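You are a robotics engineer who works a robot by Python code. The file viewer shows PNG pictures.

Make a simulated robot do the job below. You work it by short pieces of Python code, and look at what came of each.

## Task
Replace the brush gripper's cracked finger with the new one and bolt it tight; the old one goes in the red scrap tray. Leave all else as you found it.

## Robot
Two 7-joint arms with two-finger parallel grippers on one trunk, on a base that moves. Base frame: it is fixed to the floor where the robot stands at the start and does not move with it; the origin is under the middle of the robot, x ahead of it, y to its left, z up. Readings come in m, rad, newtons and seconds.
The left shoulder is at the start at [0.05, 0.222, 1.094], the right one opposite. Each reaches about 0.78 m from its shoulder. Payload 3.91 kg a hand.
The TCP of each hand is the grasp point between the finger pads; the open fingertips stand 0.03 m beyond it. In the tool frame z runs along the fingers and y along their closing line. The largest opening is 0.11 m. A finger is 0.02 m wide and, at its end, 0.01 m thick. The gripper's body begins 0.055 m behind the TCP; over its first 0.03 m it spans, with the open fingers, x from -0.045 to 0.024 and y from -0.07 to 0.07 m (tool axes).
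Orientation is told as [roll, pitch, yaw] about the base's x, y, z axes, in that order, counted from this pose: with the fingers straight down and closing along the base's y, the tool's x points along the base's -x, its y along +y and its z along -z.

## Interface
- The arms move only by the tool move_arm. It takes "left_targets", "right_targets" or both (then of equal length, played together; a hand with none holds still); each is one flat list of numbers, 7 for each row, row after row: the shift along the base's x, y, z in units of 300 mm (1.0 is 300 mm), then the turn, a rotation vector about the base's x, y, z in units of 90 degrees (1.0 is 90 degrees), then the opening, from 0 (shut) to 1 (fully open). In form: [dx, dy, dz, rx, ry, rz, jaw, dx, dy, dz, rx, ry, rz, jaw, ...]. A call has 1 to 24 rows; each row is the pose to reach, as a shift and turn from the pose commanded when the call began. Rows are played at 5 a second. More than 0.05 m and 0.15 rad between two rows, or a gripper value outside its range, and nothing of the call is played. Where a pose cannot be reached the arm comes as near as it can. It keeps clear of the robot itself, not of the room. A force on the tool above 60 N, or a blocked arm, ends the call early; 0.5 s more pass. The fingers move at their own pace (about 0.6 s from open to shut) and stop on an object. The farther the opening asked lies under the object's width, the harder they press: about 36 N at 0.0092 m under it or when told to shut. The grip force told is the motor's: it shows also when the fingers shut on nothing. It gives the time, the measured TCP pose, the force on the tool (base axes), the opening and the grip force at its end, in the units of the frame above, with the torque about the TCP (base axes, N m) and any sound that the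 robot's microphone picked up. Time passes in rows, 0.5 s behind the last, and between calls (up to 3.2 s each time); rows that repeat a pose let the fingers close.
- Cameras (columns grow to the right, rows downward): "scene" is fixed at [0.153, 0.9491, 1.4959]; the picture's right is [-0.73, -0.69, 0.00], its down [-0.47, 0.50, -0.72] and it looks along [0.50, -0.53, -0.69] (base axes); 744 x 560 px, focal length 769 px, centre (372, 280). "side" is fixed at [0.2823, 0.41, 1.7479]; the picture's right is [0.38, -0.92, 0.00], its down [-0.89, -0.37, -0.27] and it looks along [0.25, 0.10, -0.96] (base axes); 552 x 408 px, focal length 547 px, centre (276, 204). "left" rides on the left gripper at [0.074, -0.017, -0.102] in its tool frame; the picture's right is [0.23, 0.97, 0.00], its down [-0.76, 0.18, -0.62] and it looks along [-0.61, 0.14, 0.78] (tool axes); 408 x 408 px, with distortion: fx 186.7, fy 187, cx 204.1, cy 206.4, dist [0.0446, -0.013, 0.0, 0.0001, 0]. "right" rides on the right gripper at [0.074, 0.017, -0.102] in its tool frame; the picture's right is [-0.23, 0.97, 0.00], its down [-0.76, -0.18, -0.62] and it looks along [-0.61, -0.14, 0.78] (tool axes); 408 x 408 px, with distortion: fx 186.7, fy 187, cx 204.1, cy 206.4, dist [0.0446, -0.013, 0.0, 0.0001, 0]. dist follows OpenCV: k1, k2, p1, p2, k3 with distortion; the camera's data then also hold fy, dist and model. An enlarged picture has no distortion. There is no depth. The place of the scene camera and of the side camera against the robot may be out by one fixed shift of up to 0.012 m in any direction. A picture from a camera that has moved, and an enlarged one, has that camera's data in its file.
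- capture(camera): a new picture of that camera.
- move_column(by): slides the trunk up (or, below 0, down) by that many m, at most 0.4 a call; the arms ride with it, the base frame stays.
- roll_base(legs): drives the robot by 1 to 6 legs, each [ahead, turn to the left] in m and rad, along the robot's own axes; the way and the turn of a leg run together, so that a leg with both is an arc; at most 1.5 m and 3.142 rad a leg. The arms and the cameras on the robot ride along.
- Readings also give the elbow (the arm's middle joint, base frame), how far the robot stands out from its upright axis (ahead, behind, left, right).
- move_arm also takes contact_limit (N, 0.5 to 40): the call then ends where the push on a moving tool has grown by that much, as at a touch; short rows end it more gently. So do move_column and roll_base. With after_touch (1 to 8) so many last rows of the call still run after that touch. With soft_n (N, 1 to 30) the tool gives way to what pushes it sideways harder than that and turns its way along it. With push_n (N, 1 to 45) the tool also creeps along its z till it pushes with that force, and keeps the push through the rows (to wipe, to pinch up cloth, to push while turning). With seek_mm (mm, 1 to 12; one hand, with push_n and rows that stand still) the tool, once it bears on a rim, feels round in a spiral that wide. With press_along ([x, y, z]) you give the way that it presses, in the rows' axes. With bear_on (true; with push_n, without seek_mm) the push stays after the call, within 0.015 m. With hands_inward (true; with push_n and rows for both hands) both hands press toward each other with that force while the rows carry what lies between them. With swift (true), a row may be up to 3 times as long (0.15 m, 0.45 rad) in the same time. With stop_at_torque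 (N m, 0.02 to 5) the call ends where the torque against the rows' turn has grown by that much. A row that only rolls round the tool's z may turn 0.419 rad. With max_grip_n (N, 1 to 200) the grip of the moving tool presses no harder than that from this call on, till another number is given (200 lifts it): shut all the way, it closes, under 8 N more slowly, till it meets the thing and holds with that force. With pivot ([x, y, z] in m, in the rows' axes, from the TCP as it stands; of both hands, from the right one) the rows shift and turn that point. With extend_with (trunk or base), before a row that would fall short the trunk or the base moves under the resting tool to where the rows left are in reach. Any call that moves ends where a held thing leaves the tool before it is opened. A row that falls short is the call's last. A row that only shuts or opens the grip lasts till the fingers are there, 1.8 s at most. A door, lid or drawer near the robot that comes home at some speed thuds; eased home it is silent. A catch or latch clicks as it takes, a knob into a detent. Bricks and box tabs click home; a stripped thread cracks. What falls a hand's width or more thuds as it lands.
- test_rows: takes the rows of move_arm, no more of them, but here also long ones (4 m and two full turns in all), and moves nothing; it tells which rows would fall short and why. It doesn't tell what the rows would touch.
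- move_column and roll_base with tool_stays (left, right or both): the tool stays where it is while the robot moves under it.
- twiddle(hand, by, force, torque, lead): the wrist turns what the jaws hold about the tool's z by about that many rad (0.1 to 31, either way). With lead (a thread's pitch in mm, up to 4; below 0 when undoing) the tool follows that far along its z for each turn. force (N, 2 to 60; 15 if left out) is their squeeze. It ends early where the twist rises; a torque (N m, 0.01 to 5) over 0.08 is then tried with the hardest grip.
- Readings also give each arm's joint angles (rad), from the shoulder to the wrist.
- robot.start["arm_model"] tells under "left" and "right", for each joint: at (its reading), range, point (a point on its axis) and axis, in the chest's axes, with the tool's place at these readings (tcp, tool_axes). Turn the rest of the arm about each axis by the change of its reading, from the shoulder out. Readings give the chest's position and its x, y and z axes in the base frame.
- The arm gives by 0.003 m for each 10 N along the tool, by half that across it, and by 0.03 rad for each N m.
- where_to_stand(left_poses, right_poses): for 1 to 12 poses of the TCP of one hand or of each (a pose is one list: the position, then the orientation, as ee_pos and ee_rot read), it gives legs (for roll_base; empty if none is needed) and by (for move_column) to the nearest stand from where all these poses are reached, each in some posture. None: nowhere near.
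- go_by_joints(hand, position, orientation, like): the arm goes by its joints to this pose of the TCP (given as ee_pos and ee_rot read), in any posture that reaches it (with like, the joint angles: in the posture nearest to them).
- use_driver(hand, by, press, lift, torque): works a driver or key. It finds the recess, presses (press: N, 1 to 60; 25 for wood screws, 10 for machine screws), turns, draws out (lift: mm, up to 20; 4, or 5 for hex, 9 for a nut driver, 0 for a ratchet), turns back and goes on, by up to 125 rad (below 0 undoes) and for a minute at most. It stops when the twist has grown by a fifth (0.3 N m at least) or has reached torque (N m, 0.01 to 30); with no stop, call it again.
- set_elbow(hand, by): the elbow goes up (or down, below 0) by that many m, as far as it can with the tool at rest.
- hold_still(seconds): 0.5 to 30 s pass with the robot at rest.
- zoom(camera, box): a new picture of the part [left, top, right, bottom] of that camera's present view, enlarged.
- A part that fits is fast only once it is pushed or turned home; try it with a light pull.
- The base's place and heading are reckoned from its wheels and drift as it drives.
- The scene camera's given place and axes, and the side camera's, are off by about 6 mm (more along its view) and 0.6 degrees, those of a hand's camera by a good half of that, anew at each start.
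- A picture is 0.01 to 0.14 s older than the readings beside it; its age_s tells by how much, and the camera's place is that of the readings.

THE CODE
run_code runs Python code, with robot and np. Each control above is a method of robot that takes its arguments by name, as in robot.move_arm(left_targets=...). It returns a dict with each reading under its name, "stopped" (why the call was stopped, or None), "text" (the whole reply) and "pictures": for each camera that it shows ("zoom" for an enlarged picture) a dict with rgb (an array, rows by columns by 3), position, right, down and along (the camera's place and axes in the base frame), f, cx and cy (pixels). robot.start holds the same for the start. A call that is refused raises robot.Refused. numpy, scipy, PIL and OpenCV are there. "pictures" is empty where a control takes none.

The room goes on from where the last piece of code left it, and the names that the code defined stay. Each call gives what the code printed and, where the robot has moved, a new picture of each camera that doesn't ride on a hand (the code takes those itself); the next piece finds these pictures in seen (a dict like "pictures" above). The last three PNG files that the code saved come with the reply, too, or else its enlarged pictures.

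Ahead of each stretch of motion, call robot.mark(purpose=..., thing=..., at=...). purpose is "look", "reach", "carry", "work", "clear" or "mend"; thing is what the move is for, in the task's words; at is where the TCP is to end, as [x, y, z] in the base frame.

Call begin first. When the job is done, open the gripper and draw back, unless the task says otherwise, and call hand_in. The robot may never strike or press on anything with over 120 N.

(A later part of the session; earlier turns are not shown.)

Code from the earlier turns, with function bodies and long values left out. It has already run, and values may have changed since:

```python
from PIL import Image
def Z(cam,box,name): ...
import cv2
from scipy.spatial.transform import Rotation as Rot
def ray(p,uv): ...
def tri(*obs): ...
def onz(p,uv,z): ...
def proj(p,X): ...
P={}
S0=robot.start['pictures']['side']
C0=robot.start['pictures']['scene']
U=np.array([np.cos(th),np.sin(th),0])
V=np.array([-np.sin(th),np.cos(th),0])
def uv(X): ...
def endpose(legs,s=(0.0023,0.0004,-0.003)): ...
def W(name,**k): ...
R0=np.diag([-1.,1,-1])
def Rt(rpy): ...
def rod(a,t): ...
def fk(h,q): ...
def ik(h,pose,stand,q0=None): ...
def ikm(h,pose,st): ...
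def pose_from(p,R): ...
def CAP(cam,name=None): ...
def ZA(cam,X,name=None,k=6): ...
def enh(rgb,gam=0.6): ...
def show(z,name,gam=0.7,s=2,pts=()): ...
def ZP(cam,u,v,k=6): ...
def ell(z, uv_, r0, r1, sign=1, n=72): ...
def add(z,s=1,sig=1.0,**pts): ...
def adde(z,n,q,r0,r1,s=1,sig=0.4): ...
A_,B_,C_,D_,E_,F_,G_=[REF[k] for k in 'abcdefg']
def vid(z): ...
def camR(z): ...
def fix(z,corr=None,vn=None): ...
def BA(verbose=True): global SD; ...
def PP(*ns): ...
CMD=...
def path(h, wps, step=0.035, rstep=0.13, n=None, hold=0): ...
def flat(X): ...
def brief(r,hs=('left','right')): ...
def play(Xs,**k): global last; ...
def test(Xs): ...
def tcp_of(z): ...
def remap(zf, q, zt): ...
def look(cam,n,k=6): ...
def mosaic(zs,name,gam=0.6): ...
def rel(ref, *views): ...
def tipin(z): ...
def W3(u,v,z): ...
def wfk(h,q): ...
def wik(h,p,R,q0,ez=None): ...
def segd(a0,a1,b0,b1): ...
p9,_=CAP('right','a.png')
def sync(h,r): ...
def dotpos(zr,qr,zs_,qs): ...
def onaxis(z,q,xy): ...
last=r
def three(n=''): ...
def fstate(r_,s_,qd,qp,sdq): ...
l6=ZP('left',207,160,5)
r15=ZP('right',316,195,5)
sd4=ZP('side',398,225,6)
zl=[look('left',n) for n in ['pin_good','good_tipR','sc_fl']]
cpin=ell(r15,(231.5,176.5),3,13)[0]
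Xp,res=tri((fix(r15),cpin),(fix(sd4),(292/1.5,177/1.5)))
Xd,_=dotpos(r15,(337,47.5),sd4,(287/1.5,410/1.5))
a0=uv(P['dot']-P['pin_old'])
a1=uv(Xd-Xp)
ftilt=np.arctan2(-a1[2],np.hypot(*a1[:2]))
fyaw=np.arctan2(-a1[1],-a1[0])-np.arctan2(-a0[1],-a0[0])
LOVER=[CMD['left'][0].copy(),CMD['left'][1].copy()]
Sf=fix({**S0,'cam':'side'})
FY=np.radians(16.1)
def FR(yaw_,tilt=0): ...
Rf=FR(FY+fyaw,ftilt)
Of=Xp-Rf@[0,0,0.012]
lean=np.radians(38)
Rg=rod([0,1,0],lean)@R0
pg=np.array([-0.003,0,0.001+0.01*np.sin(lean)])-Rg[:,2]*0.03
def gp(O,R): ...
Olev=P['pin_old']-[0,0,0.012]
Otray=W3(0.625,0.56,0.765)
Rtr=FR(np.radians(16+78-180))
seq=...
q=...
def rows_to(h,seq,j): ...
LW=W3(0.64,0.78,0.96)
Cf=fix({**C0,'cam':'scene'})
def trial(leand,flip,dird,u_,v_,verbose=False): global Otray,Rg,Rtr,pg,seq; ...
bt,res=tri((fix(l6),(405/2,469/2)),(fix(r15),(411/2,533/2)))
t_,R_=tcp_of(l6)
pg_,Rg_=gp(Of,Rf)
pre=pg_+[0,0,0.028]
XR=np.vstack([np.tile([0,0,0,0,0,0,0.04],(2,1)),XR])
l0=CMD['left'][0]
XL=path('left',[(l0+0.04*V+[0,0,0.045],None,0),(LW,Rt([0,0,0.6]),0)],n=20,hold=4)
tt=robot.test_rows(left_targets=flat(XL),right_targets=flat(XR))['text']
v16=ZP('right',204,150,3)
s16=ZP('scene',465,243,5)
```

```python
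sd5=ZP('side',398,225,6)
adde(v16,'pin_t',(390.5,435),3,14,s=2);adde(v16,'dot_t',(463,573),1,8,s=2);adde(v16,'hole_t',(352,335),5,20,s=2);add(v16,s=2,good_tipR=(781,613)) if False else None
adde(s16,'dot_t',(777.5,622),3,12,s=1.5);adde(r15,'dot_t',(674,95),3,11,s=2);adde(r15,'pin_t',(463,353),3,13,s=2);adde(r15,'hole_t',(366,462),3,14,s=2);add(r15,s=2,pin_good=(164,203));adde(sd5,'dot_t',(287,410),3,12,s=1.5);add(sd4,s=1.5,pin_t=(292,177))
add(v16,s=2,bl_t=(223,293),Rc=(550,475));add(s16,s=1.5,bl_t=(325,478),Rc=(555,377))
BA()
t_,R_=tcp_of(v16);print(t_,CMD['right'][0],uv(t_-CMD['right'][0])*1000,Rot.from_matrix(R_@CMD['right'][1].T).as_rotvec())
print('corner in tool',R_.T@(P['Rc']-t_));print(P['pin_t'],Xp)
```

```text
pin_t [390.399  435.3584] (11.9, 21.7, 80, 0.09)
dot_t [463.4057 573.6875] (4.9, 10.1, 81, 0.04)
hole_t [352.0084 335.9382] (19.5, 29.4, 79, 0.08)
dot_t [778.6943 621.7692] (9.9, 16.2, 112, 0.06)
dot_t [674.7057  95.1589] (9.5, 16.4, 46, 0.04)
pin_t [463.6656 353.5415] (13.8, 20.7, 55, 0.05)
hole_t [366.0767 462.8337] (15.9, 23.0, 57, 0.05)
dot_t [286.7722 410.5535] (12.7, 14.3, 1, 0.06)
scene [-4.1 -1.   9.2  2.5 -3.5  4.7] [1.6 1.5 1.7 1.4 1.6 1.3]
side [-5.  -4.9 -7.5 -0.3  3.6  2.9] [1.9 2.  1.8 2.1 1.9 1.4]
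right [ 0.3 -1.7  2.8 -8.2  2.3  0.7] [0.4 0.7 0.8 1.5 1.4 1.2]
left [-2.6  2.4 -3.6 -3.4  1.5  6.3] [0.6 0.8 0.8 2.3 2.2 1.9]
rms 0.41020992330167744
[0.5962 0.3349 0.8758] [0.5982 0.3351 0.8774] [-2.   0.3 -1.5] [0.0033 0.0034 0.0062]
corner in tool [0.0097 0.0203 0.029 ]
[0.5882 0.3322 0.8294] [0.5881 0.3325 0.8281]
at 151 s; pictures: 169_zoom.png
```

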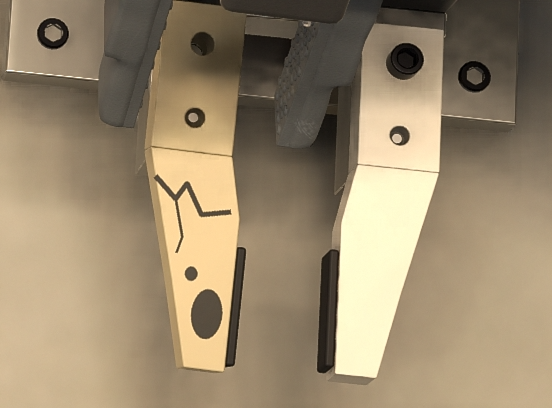

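```python
CMD['right'][0]=t_.copy();CMD['right'][1]=R_.copy()
Of=P['pin_t']-Rf@[0,0,0.012];Olev=P['pin_old']-[0,0,0.012]
pg_,Rg_=gp(Of,Rf)
X=path('right',[(pg_,Rg_,0.034)],step=0.012);X=np.vstack([X,X[-1]]);X[-1,6]=0
r=play({'right':X})
assert 0.02<r['right_grip_width']<0.0255
robot.mark(purpose="carry",thing="cracked finger (off its pin)",at=[float(v) for v in gp(Olev+[0,0,0.02],FR(FY+fyaw))[0]])
X=rows_to('right',[gp(Of+(Olev+[0,0,0.002]-Of)*s_,FR(FY+fyaw,ftilt*(1-s_))) for s_ in (0.3,0.7,1)]+[gp(Olev+[0,0,dz],FR(FY+fyaw)) for dz in (0.005,0.01,0.016,0.022)],0)
r=play({'right':X},contact_limit=15)
s17=ZP('scene',465,243,5);show(s17,'b.png',gam=0.5,s=1.5)
```

```text
t 153.0 stopped None
right [0.5991, 0.3359, 0.8516] [-0.005, -0.434, -2.887] F [0.8, -0.2, 0.4] T [-0.05, 0.0, 0.04] w 0.0229 36.4 q [1.286, 0.632, -1.419, 1.703, 1.756, -1.719, -1.881] err [0.9 1.  0.9]
  > right joints allow a turn about the tool's z of: [4.887, -1.047]
t 154.8 stopped None
right [0.6027, 0.3376, 0.871] [-0.003, -0.574, -2.885] F [-0.3, 0.3, 0.5] T [-0.01, -0.01, 0.02] w 0.0229 35.8 q [1.295, 0.588, -1.388, 1.578, 1.88, -1.824, -1.927] err [0.1 2.  1.7]
  > right joints allow a turn about the tool's z of: [5.411, -1.047]
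at 155 s; pictures: scene, side, b.png
```

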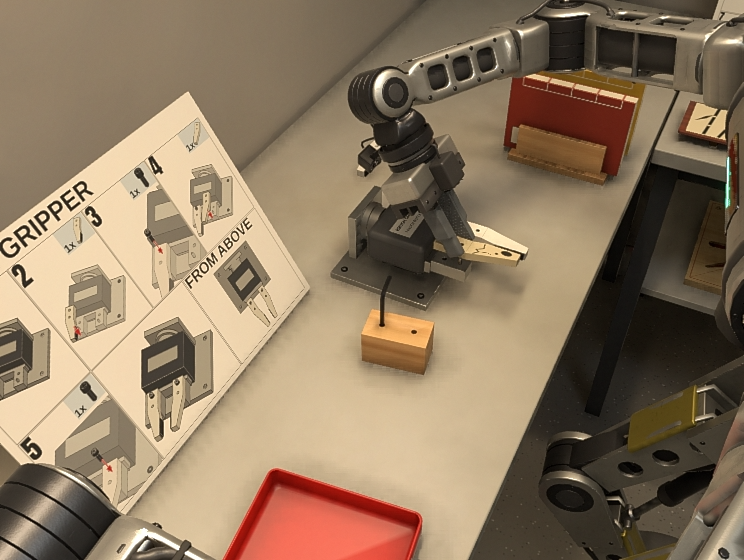

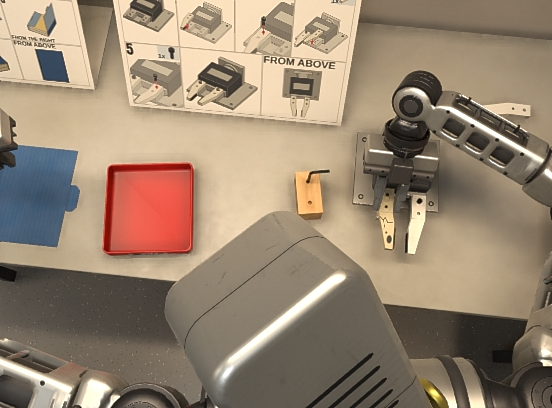

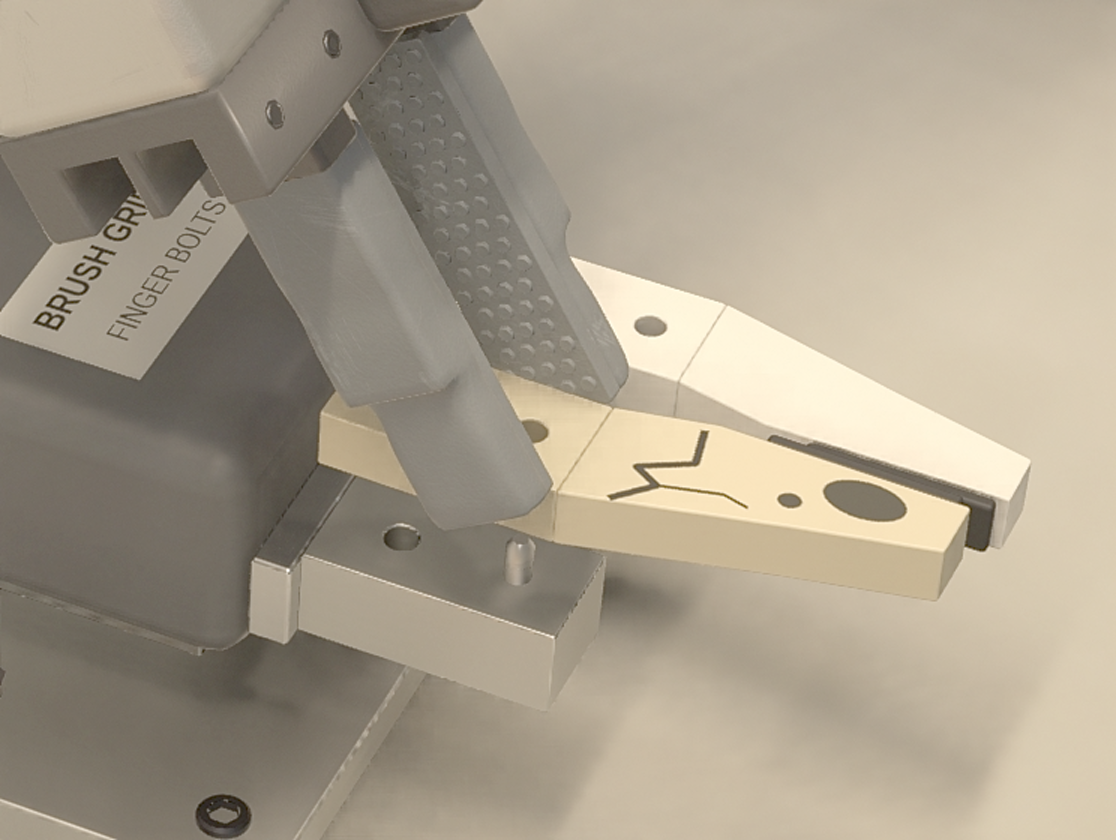

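```python
def wp(O,R,j=0): p_,R_=gp(O,R);return (p_,R_,j)
robot.mark(purpose="carry",thing="cracked finger to the red scrap tray",at=[float(v) for v in gp(Otray,Rtr)[0]])
X=path('right',[wp(W3(0.645,0.19,0.885),FR(FY-0.22)),wp(W3(0.61,0.40,0.885),FR(np.radians(-45))),wp(Otray+[0,0,0.055],Rtr),wp(Otray+[0,0,0.012],Rtr)],step=0.033)
tt=robot.test_rows(right_targets=flat(X))['text'];print(tt,len(X));assert 'every row' in tt
r=play({'right':X})
X=np.array([[0,0,-dz,0,0,0,0] for dz in (0.004,0.008,0.0105,0.0125,0.014,0.0155,0.017)])
r=play({'right':X},contact_limit=3)
sd6=ZP('side',165,208,3);s18=ZP('scene',340,490,3);show(sd6,'a.png',s=1.5);show(s18,'b.png',s=1.2)
s19=ZP('scene',455,258,6);sd7=ZP('side',398,215,6);show(s19,'c.png',s=1.5)
```

```text
every row is in reach 17
t 158.7 stopped None
right [0.4383, 0.6901, 0.8105] [0.002, -0.577, 1.881] F [0.3, -0.8, -1.2] T [0.0, -0.01, -0.01] w 0.0229 35.9 q [1.265, -0.271, -1.656, 1.182, 1.279, -0.883, 0.035] err [0.8 1.1 1.9]
  > right joints allow a turn about the tool's z of: [3.142, -2.967]
t 160.5 stopped stopped in row 7 (right hand): the force on the tool changed by as much as was asked; the commanded pose now lies on the row's line, as far along as the tool got
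right [0.4382, 0.6908, 0.7968] [0.002, -0.577, 1.881] F [0.0, -0.3, 0.3] T [-0.05, -0.04, -0.01] w 0.0229 36.1 q [1.239, -0.276, -1.669, 1.161, 1.267, -0.866, 0.021] err [0. 0. 0.]
  > right joints allow a turn about the tool's z of: [3.142, -2.967]
  > stopped in row 7 (right hand): the force on the tool changed by as much as was asked; the commanded pose now lies on the row's line, as far along as the tool got
at 160 s; pictures: scene, side, a.png, b.png, c.png
```

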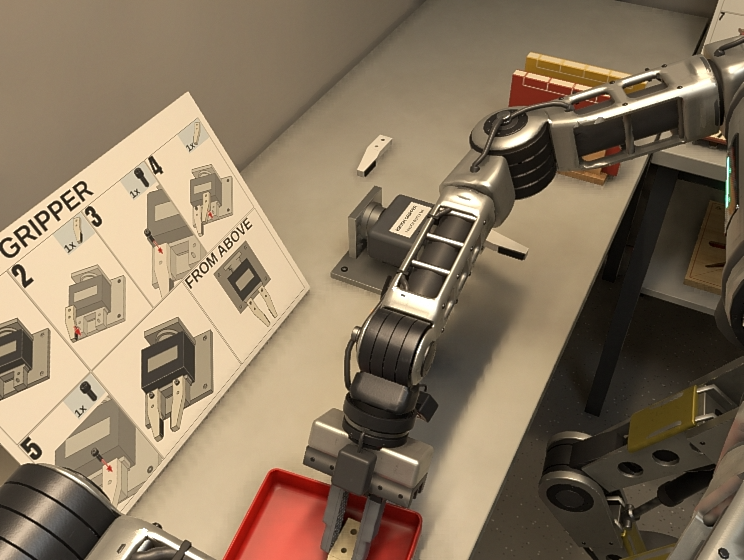

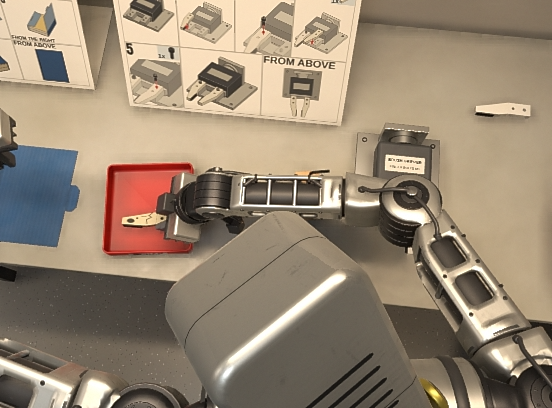

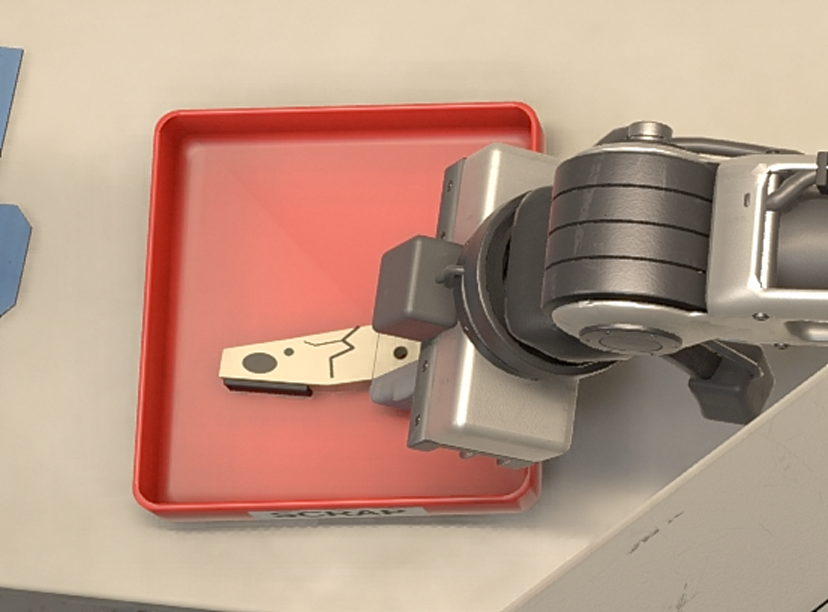

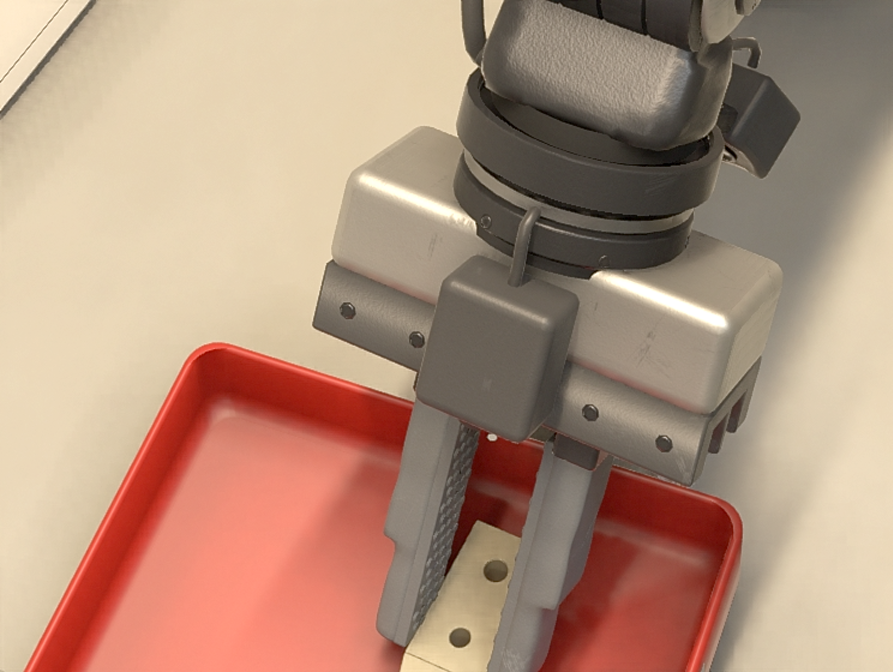

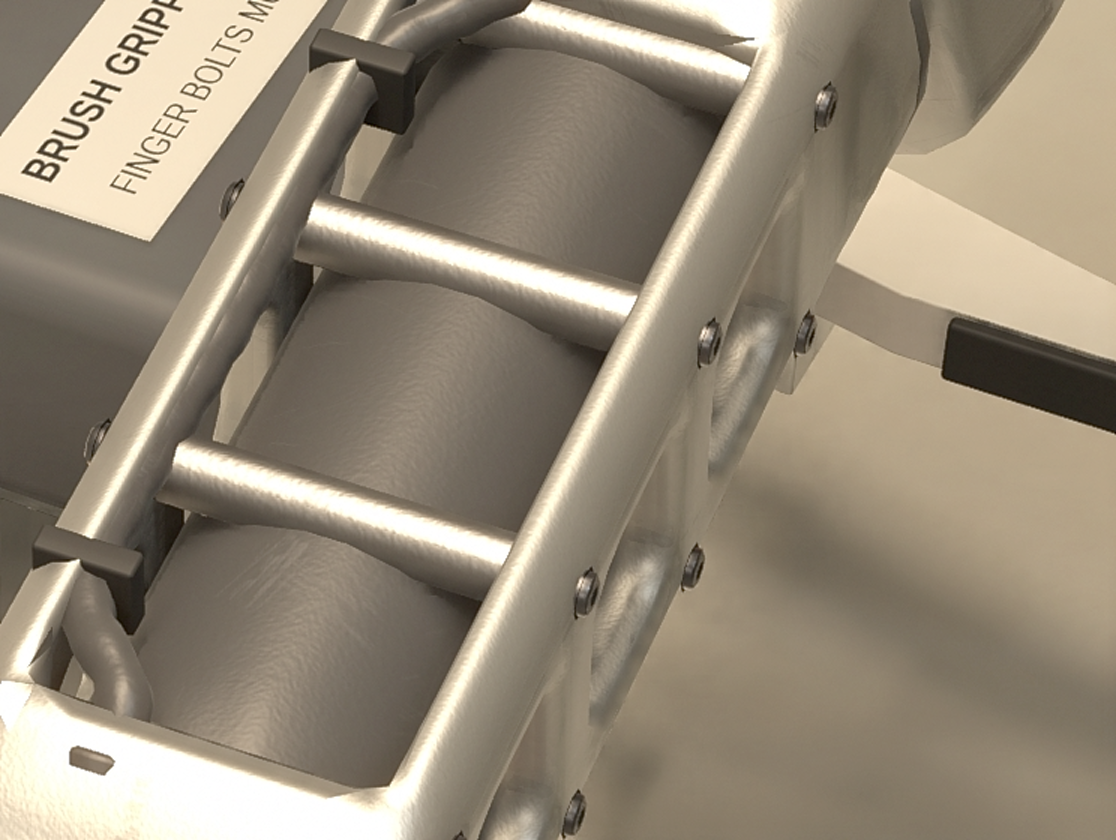

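```python
print('book top',uv(tri((fix(p9),(39,143)),(Cf,(513,74)))[0]))
d_=P['new_bolt']-P['new_pin'];d2=(P['new_b1']+P['new_b2'])-(P['new_m1']+P['new_m2']);ny=np.arctan2(d_[1],d_[0]);print(np.degrees([ny,np.arctan2(d2[1],d2[0])]),P['new_pin'])
Rg=rod([0,0,1],np.pi)@R0;pg=np.array([0.002,0,0.0325])
On=P['new_pin']-[0,0,0.012];Rn=FR(ny)
c0,Rc=CMD['right'][0].copy(),CMD['right'][1].copy();CMD['right'][2]=0.038
X=path('right',[(c0-Rc[:,2]*0.03+[0,0,0.03],None,0.038),(W3(0.66,0.38,0.935),Rt([0,-0.3,1.86]),0.04),(W3(0.86,0.02,0.91),Rt([0,0,ny+np.pi]),0.042),wp(On+[0,0,0.035],Rn,0.042)],step=0.04,n=23)
X=np.vstack([[0,0,0,0,0,0,0.038],X]);print(np.linalg.norm(np.diff(X[:,:3],axis=0),axis=1).max())
for x in X[::2]: print(uv(c0+x[:3]))
tt=robot.test_rows(right_targets=flat(X))['text'];print(tt,len(X));assert 'every row' in tt
robot.mark(purpose="reach",thing="new finger",at=[float(v) for v in gp(On,Rn)[0]])
r=play({'right':X});print(uv(np.array(r['right_elbow'])))
v20=ZP('right',204,165,3);s20=ZP('scene',380,150,6);show(v20,'a.png');show(s20,'b.png',s=1.5)
s19=ZP('scene',455,258,6);sd7=ZP('side',398,215,6);Image.fromarray(np.hstack([enh(s19['rgb'],0.7),cv2.resize(enh(sd7['rgb'],0.7),(758,560))])).save('c.png')
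```

```text
book top [ 0.7222 -0.1905  0.9014]
[-75.5038 -75.2379] [0.8993 0.161  0.7732]
0.0416152117390734
[0.6116 0.5433 0.7968]
[0.6118 0.5317 0.842 ]
[0.6215 0.4873 0.8927]
[0.6457 0.4167 0.9288]
[0.673  0.3505 0.9348]
[0.7067 0.2853 0.9333]
[0.7455 0.2189 0.9302]
[0.7859 0.1527 0.9255]
[0.8243 0.0878 0.919 ]
[0.8574 0.0255 0.9108]
[ 0.8839 -0.0333  0.8839]
[ 0.9045 -0.0841  0.8389]
every row is in reach 24
t 166.0 stopped None
right [0.8986, 0.1578, 0.8269] [-0.002, -0.004, 1.824] F [-0.5, 0.3, 0.2] T [0.0, -0.02, 0.02] w 0.0409 0.1 q [1.421, 0.709, -1.56, 0.735, 1.562, -1.426, -1.372] err [-1.2 -1.2 -1.8]
  > right joints allow a turn about the tool's z of: [4.363, -1.571]
[ 0.6206 -0.1271  1.0593]
at 166 s; pictures: scene, side, a.png, b.png, c.png
```

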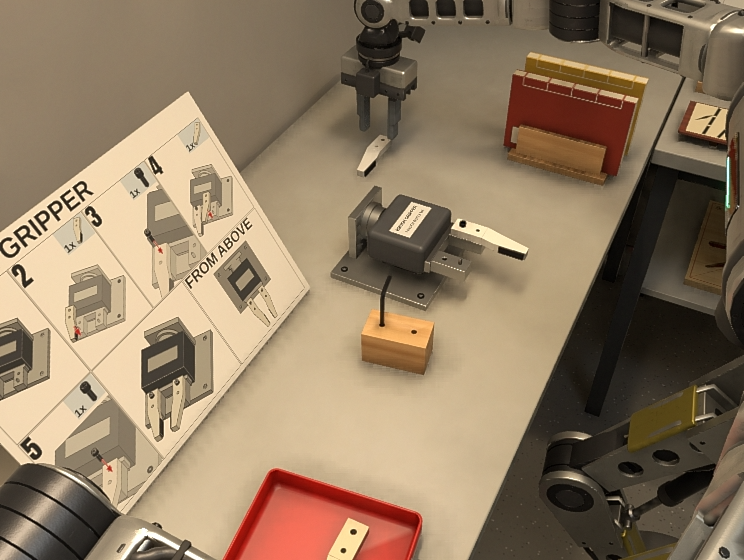

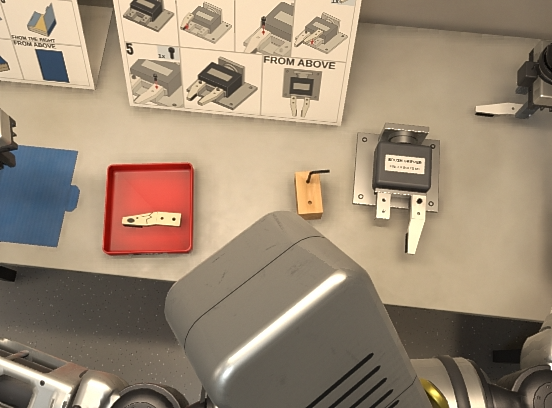

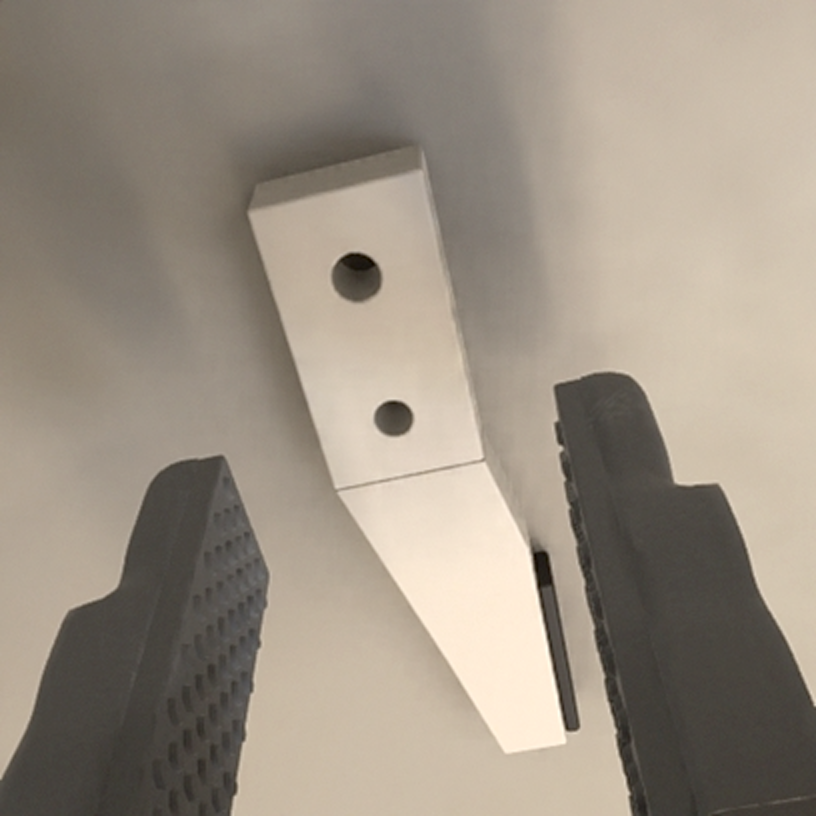

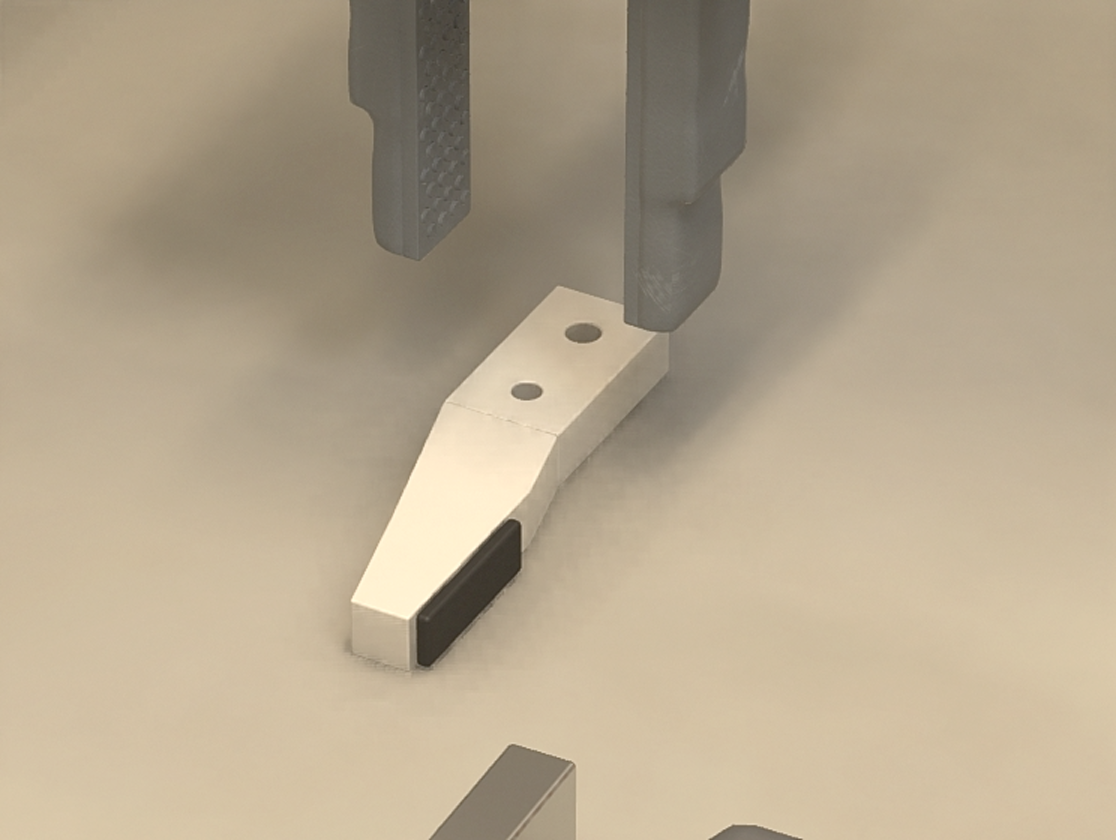

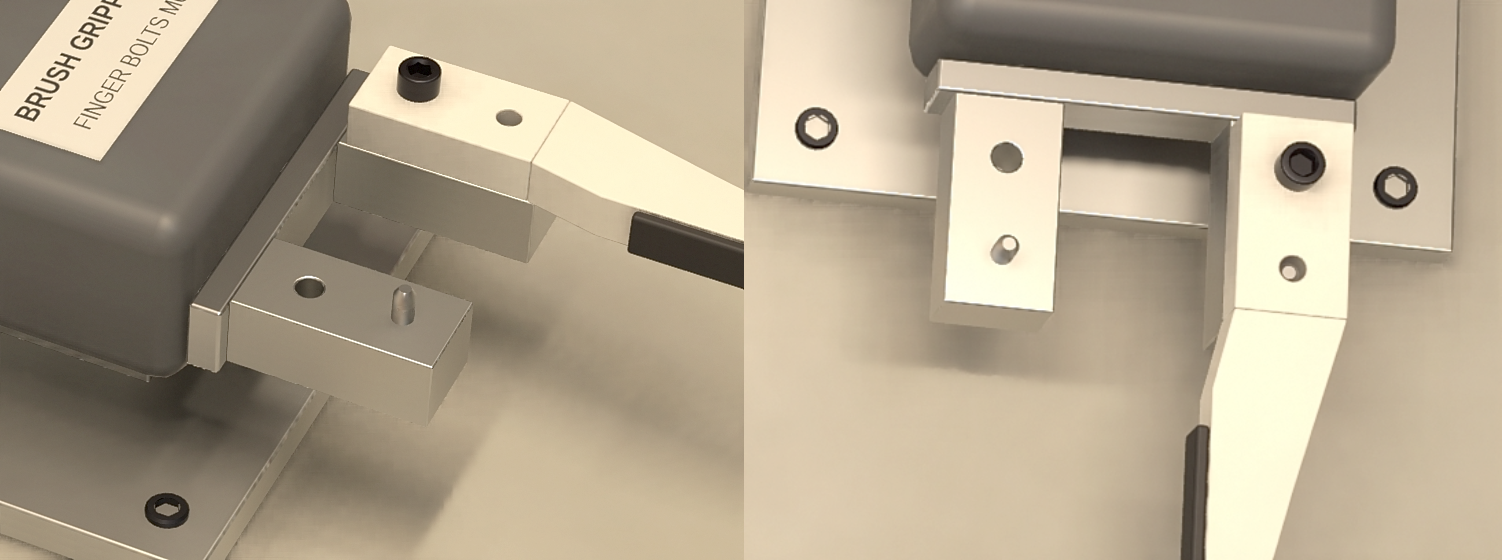

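```python
adde(v20,'new_bolt',(357,277),9,17,s=2);adde(v20,'new_pin',(393.5,418),6,14,s=2);add(v20,s=2,new_b1=(248,212),new_b2=(423,168),new_m1=(337,490),new_m2=(485,460),new_t1=(505,753),new_t2=(566,743))
k_=560/408
add(s19,thread=(309.7,287.3),pintop=(404,287.5));add(sd7,s=k_,thread=(262.7,157.5),pintop=(266,243.5))
BA();PP('thread','bolt_old','pintop','pin_old','new_pin','new_bolt')
t_,R_=tcp_of(v20);print(t_,(t_-CMD['right'][0])*1000,Rot.from_matrix(R_@CMD['right'][1].T).as_rotvec())
d_=P['new_bolt']-P['new_pin'];d2=(P['new_b1']+P['new_b2'])-(P['new_m1']+P['new_m2']);ny=(np.arctan2(d_[1],d_[0])+2*np.arctan2(d2[1],d2[0]))/3;print(np.degrees(ny),np.linalg.norm(d_))
CMD['right'][0]=t_.copy();CMD['right'][1]=R_.copy()
On=P['new_pin']-[0,0,0.012];Rn=FR(ny);pg=np.array([0.002,0,0.0328])
X=path('right',[wp(On,Rn,0.033)],step=0.013);X=np.vstack([X,X[-1]]);X[-1,6]=0;print(X[-1])
r=play({'right':X})
v21=ZP('right',204,175,3);s21=ZP('scene',380,150,6);show(v21,'a.png');show(s21,'b.png',s=1.5)
```

```text
new_bolt [356.8179 277.602 ] (24.3, 25.4, 125, 0.07)
new_pin [393.9268 418.5377] (18.0, 19.7, 96, 0.04)
scene [-3.8 -1.9  8.3  1.5 -3.9  4.9] [1.3 1.4 1.5 1.3 1.3 1.3]
side [-4.7 -4.7 -8.1 -0.1  3.2  3.1] [1.7 1.9 1.7 2.  1.8 1.1]
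right [ 0.3 -1.6  2.7 -7.9  2.4  0.9] [0.4 0.7 0.8 1.4 1.3 1. ]
left [-2.6  2.4 -3.6 -3.2  1.3  6.5] [0.6 0.8 0.9 2.3 2.2 1.8]
rms 0.4129550970602281
thread [0.6107 0.3383 0.8158] [0.4 0.4 1.1]
bolt_old [0.6109 0.3381 0.8332] [0.3 0.3 1. ]
pintop [0.5901 0.332  0.8242] [0.4 0.4 1.1]
pin_old [0.5897 0.3322 0.8275] [0.2 0.2 1. ]
new_pin [0.8998 0.1607 0.7726] [0.5 0.5 1.1]
new_bolt [0.9053 0.1395 0.7726] [0.5 0.5 1.1]
[0.8979 0.1572 0.8266] [-1.9354 -1.8665 -2.1122] [ 0.0039 -0.0025  0.0034]
-75.34794777741368 0.021947944268940832
[ 0.0024  0.0016 -0.0332 -0.0039  0.0025 -0.0006  0.    ]
t 167.7 stopped None
right [0.9024, 0.1591, 0.7955] [0.002, 0.009, 1.824] F [0.6, 0.9, 0.8] T [-0.02, 0.02, 0.01] w 0.0227 36.4 q [1.361, 0.637, -1.552, 0.609, 1.552, -1.375, -1.422] err [2.1 0.3 2.1]
  > right joints allow a turn about the tool's z of: [4.363, -1.571]
at 168 s; pictures: scene, side, a.png, b.png
```

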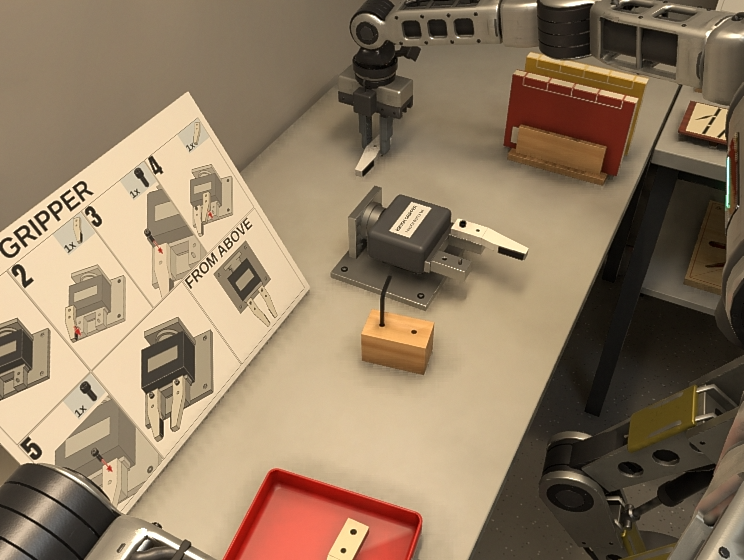

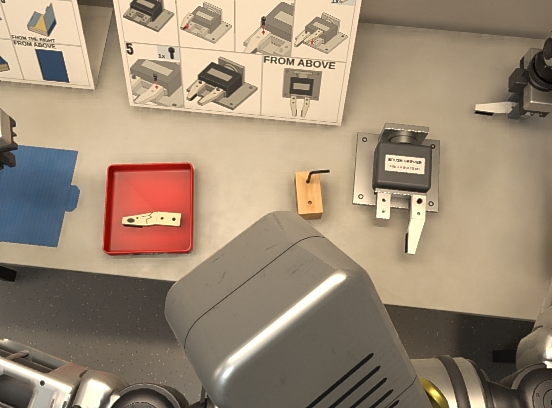

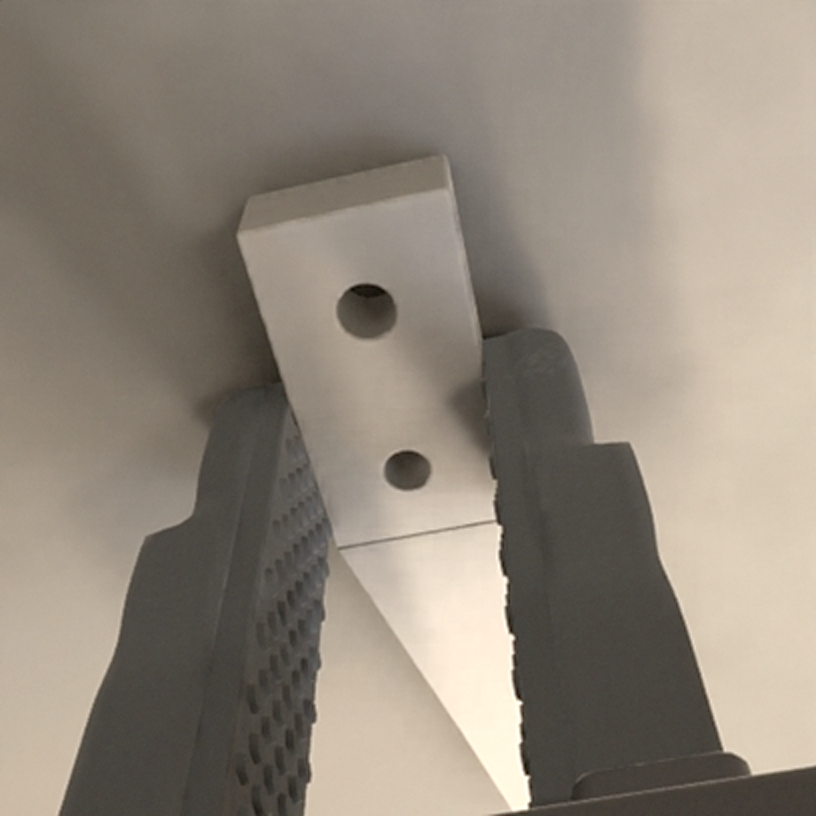

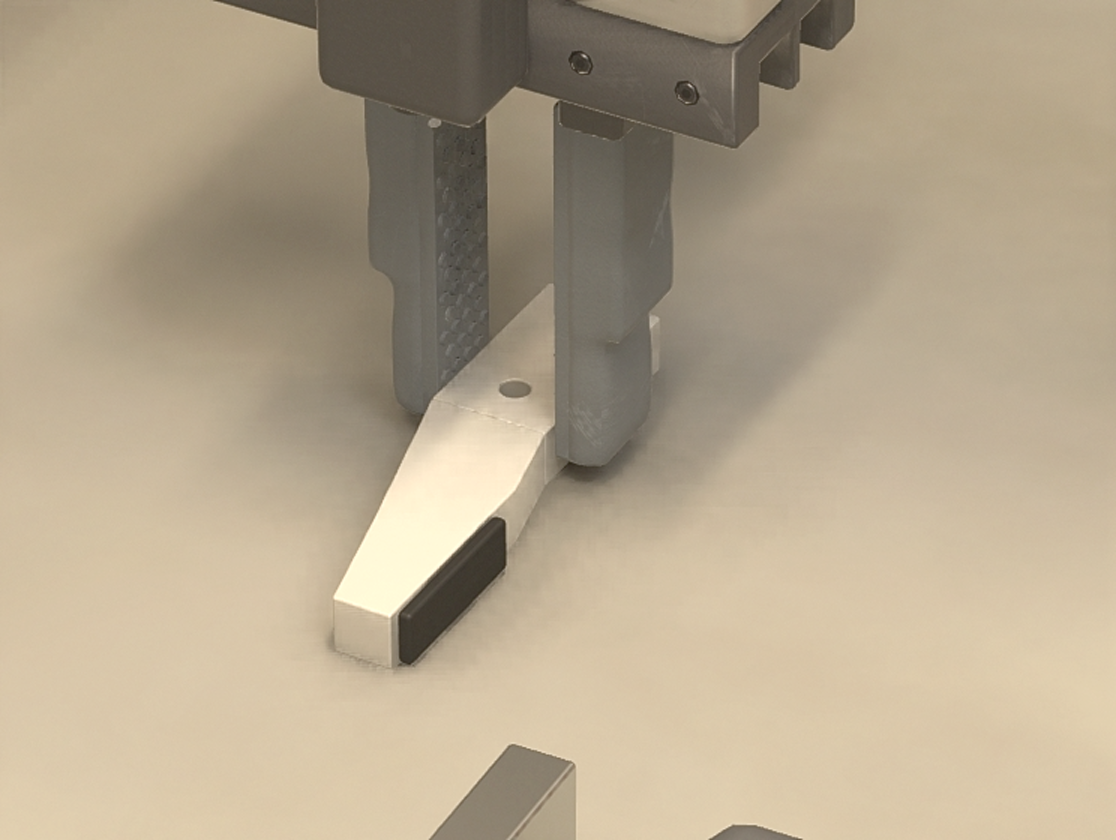

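```python
t_,R_=tcp_of(v21)
cp=ell(v21,(204,235),7,16)[0];cb=ell(v21,(183.5,155.5),10,20)[0];cs=ell(s21,(515/1.5,388/1.5),3,16)[0]
Xp=onz(fix(v21),cp,P['new_pin'][2]);Xb=onz(fix(v21),cb,P['new_pin'][2]);print(Xp,tri((fix(v21),cp),(fix(s21),cs)),np.linalg.norm(Xb-Xp))
ny=np.arctan2(*(Xb-Xp)[[1,0]]);Rn=FR(ny);On=Xp-[0,0,0.012]
pg=Rn.T@(t_-On);Rg=Rn.T@R_;print(pg,Rot.from_matrix(Rg@R0.T).as_euler('xyz'))
CMD['right'][0]=(t_+np.array(r['right_ee_pos']))/2-[0.0005,0,0];CMD['right'][1]=rod([0,1,0],-0.004)@R_
Olev=np.r_[(P['pin_old'][:2]*2+P['pintop'][:2])/3,P['thread'][2]]
robot.mark(purpose="carry",thing="new finger onto the gripper's pin",at=[float(v) for v in gp(Olev,FR(FY))[0]])
X=path('right',[wp(On+[0,0,0.035]-0.006*U,Rn),wp(W3(0.80,-0.01,0.872),FR(ny+0.6)),wp(Olev+[0,0,0.05]-0.015*V+0.003*U,FR(FY-0.05)),wp(Olev+[0,0,0.014],FR(FY))],step=0.03)
tt=robot.test_rows(right_targets=flat(X))['text'];print(tt,len(X));assert 'every row' in tt
r=play({'right':X})
v22=ZP('right',204,175,3);s22=ZP('scene',472,248,6);sd22=ZP('side',398,222,6);show(v22,'a.png');show(s22,'b.png',s=1.5);show(sd22,'c.png',s=1.5)
```

```text
[0.9016 0.1626 0.7726] (array([0.9015, 0.1623, 0.773 ]), [0.11, 0.11]) 0.02212022360567941
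[ 0.0026 -0.0004  0.0347] [ 0.0013  0.0081 -3.1258]
every row is in reach 17
Traceback (most recent call last):
  File "code48", line 12, in <module>
    r=play({'right':X})
  File "code14", line 24, in play
    r=robot.move_arm(**{h+'_targets':flat(X) for h,X in Xs.items()},**k);last=r
Refused: row 6 steps farther than a row can; nothing moved
at 168 s; pictures: scene, side
```

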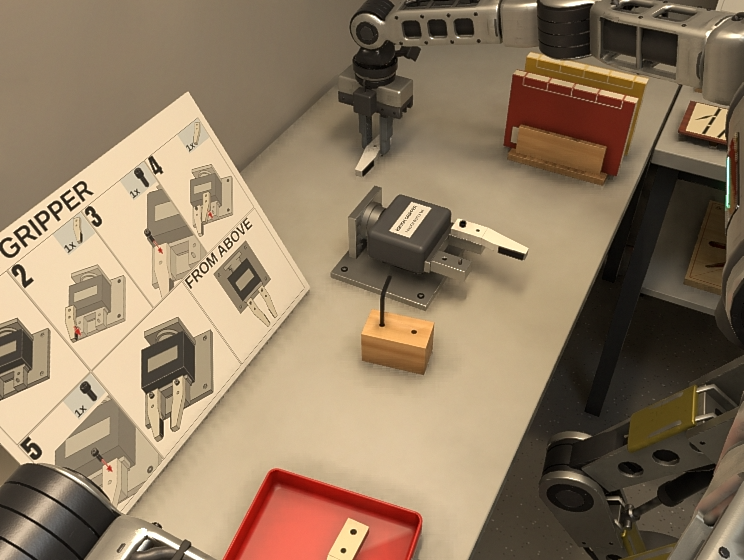

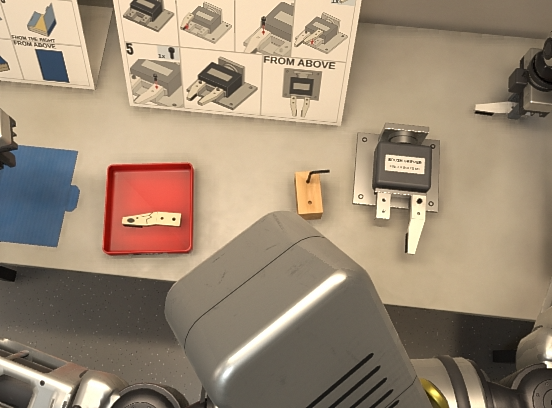

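```python
X=path('right',[wp(On+[0,0,0.035]-0.006*U,Rn),wp(W3(0.80,-0.01,0.872),FR(ny+0.6)),wp(Olev+[0,0,0.05]-0.015*V+0.003*U,FR(FY-0.05)),wp(Olev+[0,0,0.014],FR(FY))],step=0.03,n=21)
print(np.linalg.norm(np.diff(X[:,:3],axis=0),axis=1).max(),np.linalg.norm(np.diff(X[:,3:6],axis=0),axis=1).max())
r=play({'right':X})
v22=ZP('right',204,175,3);s22=ZP('scene',472,248,6);sd22=ZP('side',398,222,6);show(v22,'a.png');show(s22,'b.png',s=1.5);show(sd22,'c.png',s=1.5)
```

```text
0.027141506444608575 0.12028830166118874
t 172.4 stopped None
right [0.5917, 0.3313, 0.8649] [0.0, 0.002, -2.849] F [-0.1, -0.4, -0.1] T [-0.01, 0.0, -0.02] w 0.0226 35.9 q [1.496, 0.719, -1.625, 2.073, 1.47, -1.51, -1.648] err [-0.7 -1.2  0.4]
  > right joints allow a turn about the tool's z of: [4.712, -1.222]
at 172 s; pictures: scene, side, a.png, b.png, c.png
```

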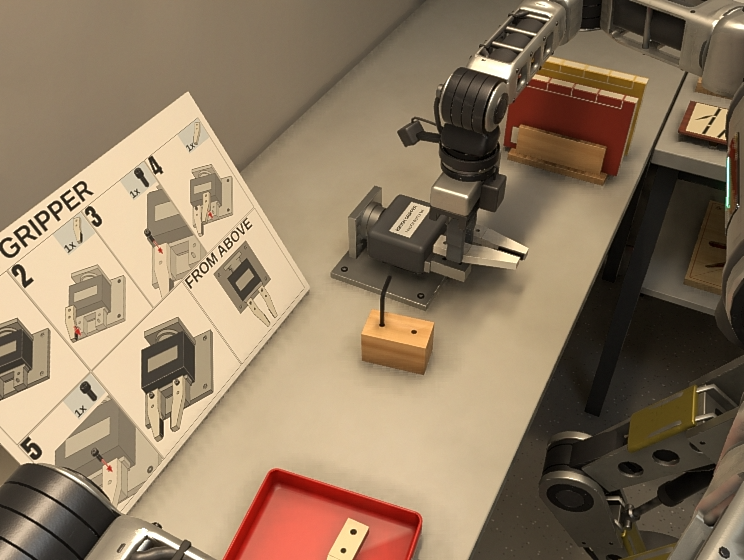

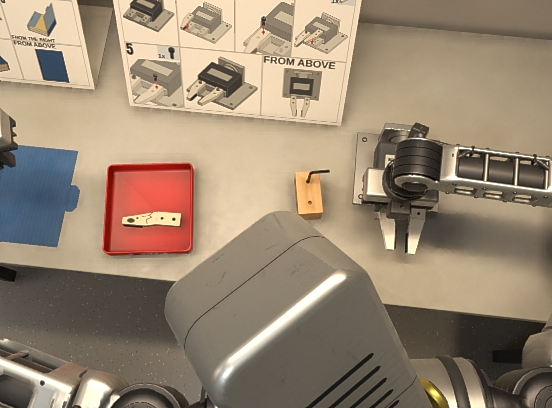

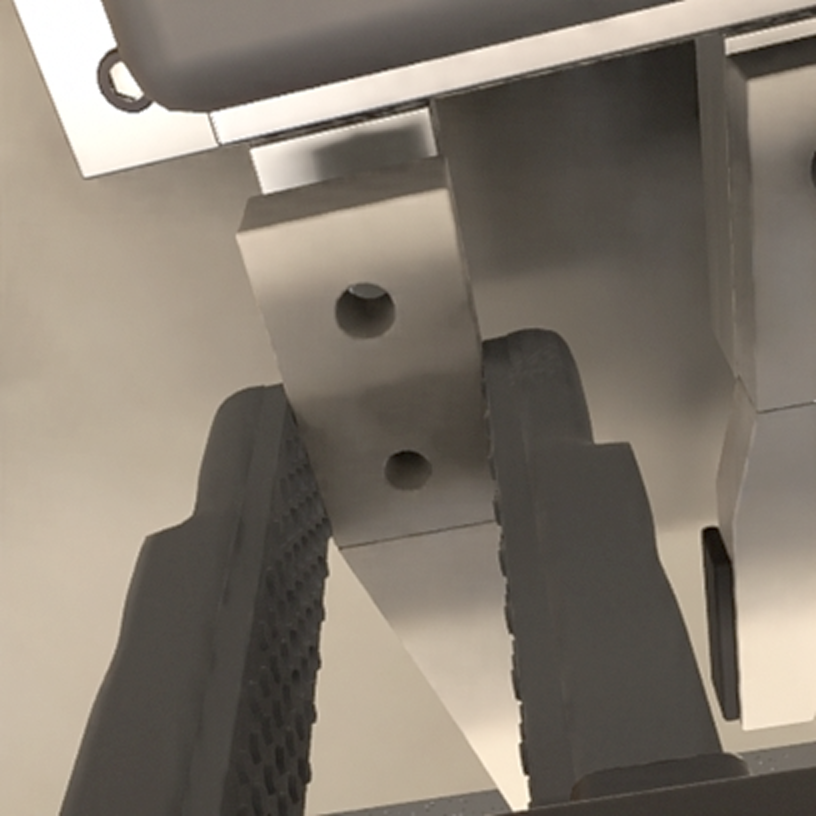

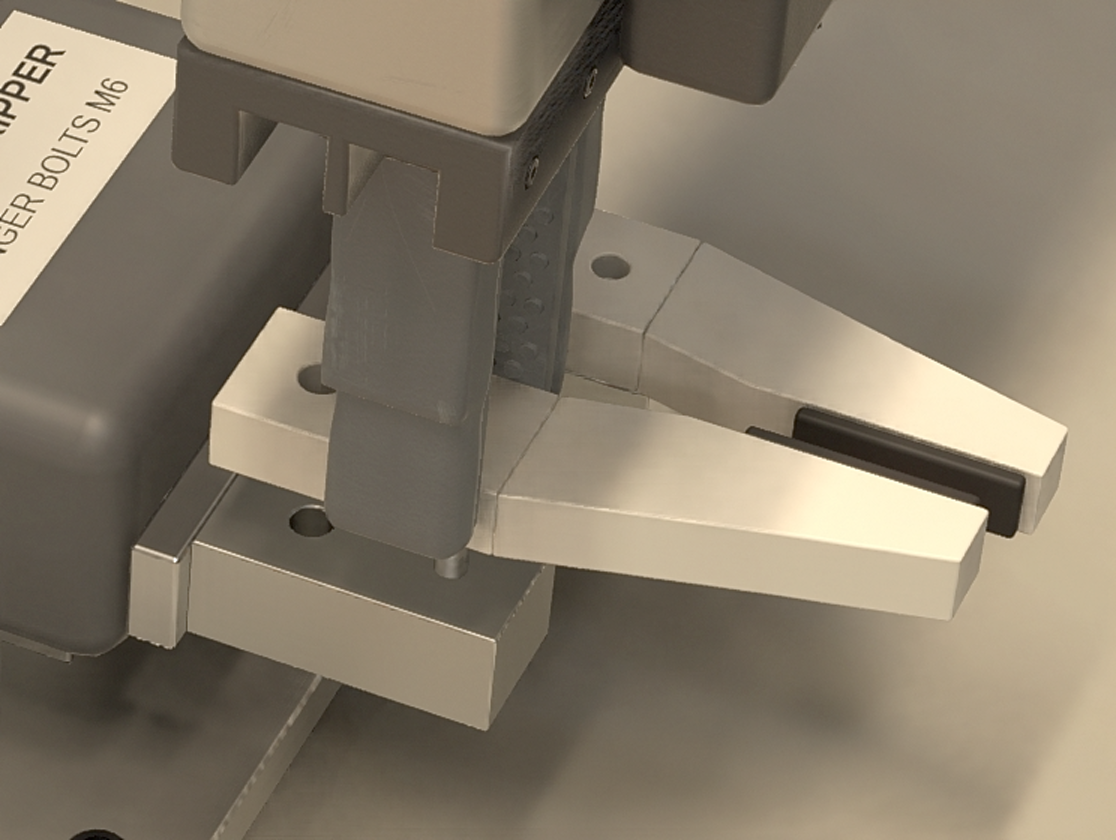

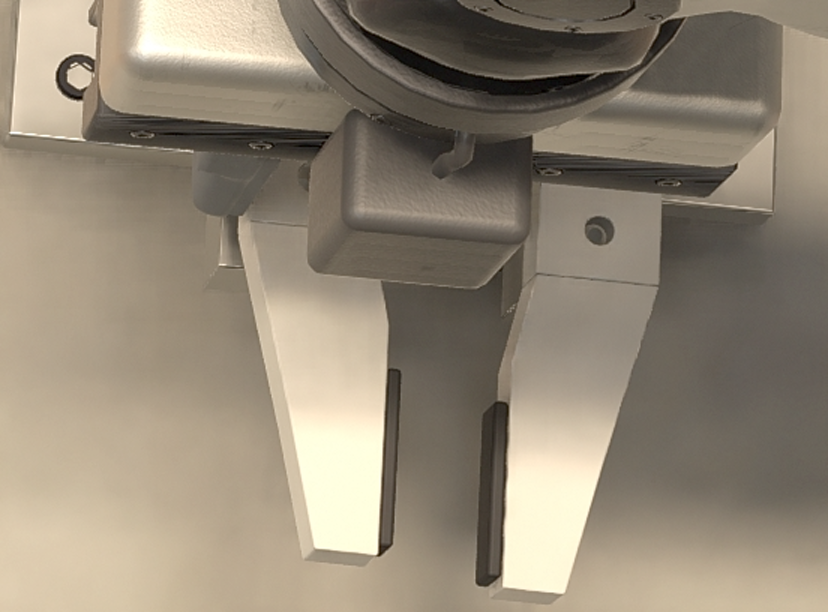

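```python
zs=[look('right',n) for n in ['pin_good','lab_fl','pl_fl','good_backR']];mosaic(zs,'c.png')
print(remap(A_,(388.01,198.89),s22)*1.5,remap(B_,(345.34,171.56),sd22)*1.5)
```

```text
[204.3603 203.9134]
[202.3345 199.9762]
[204.1183 202.9426]
[205.4579 201.8769]
[610.748  267.1364] [599.3716 230.7534]
at 172 s; pictures: c.png
```

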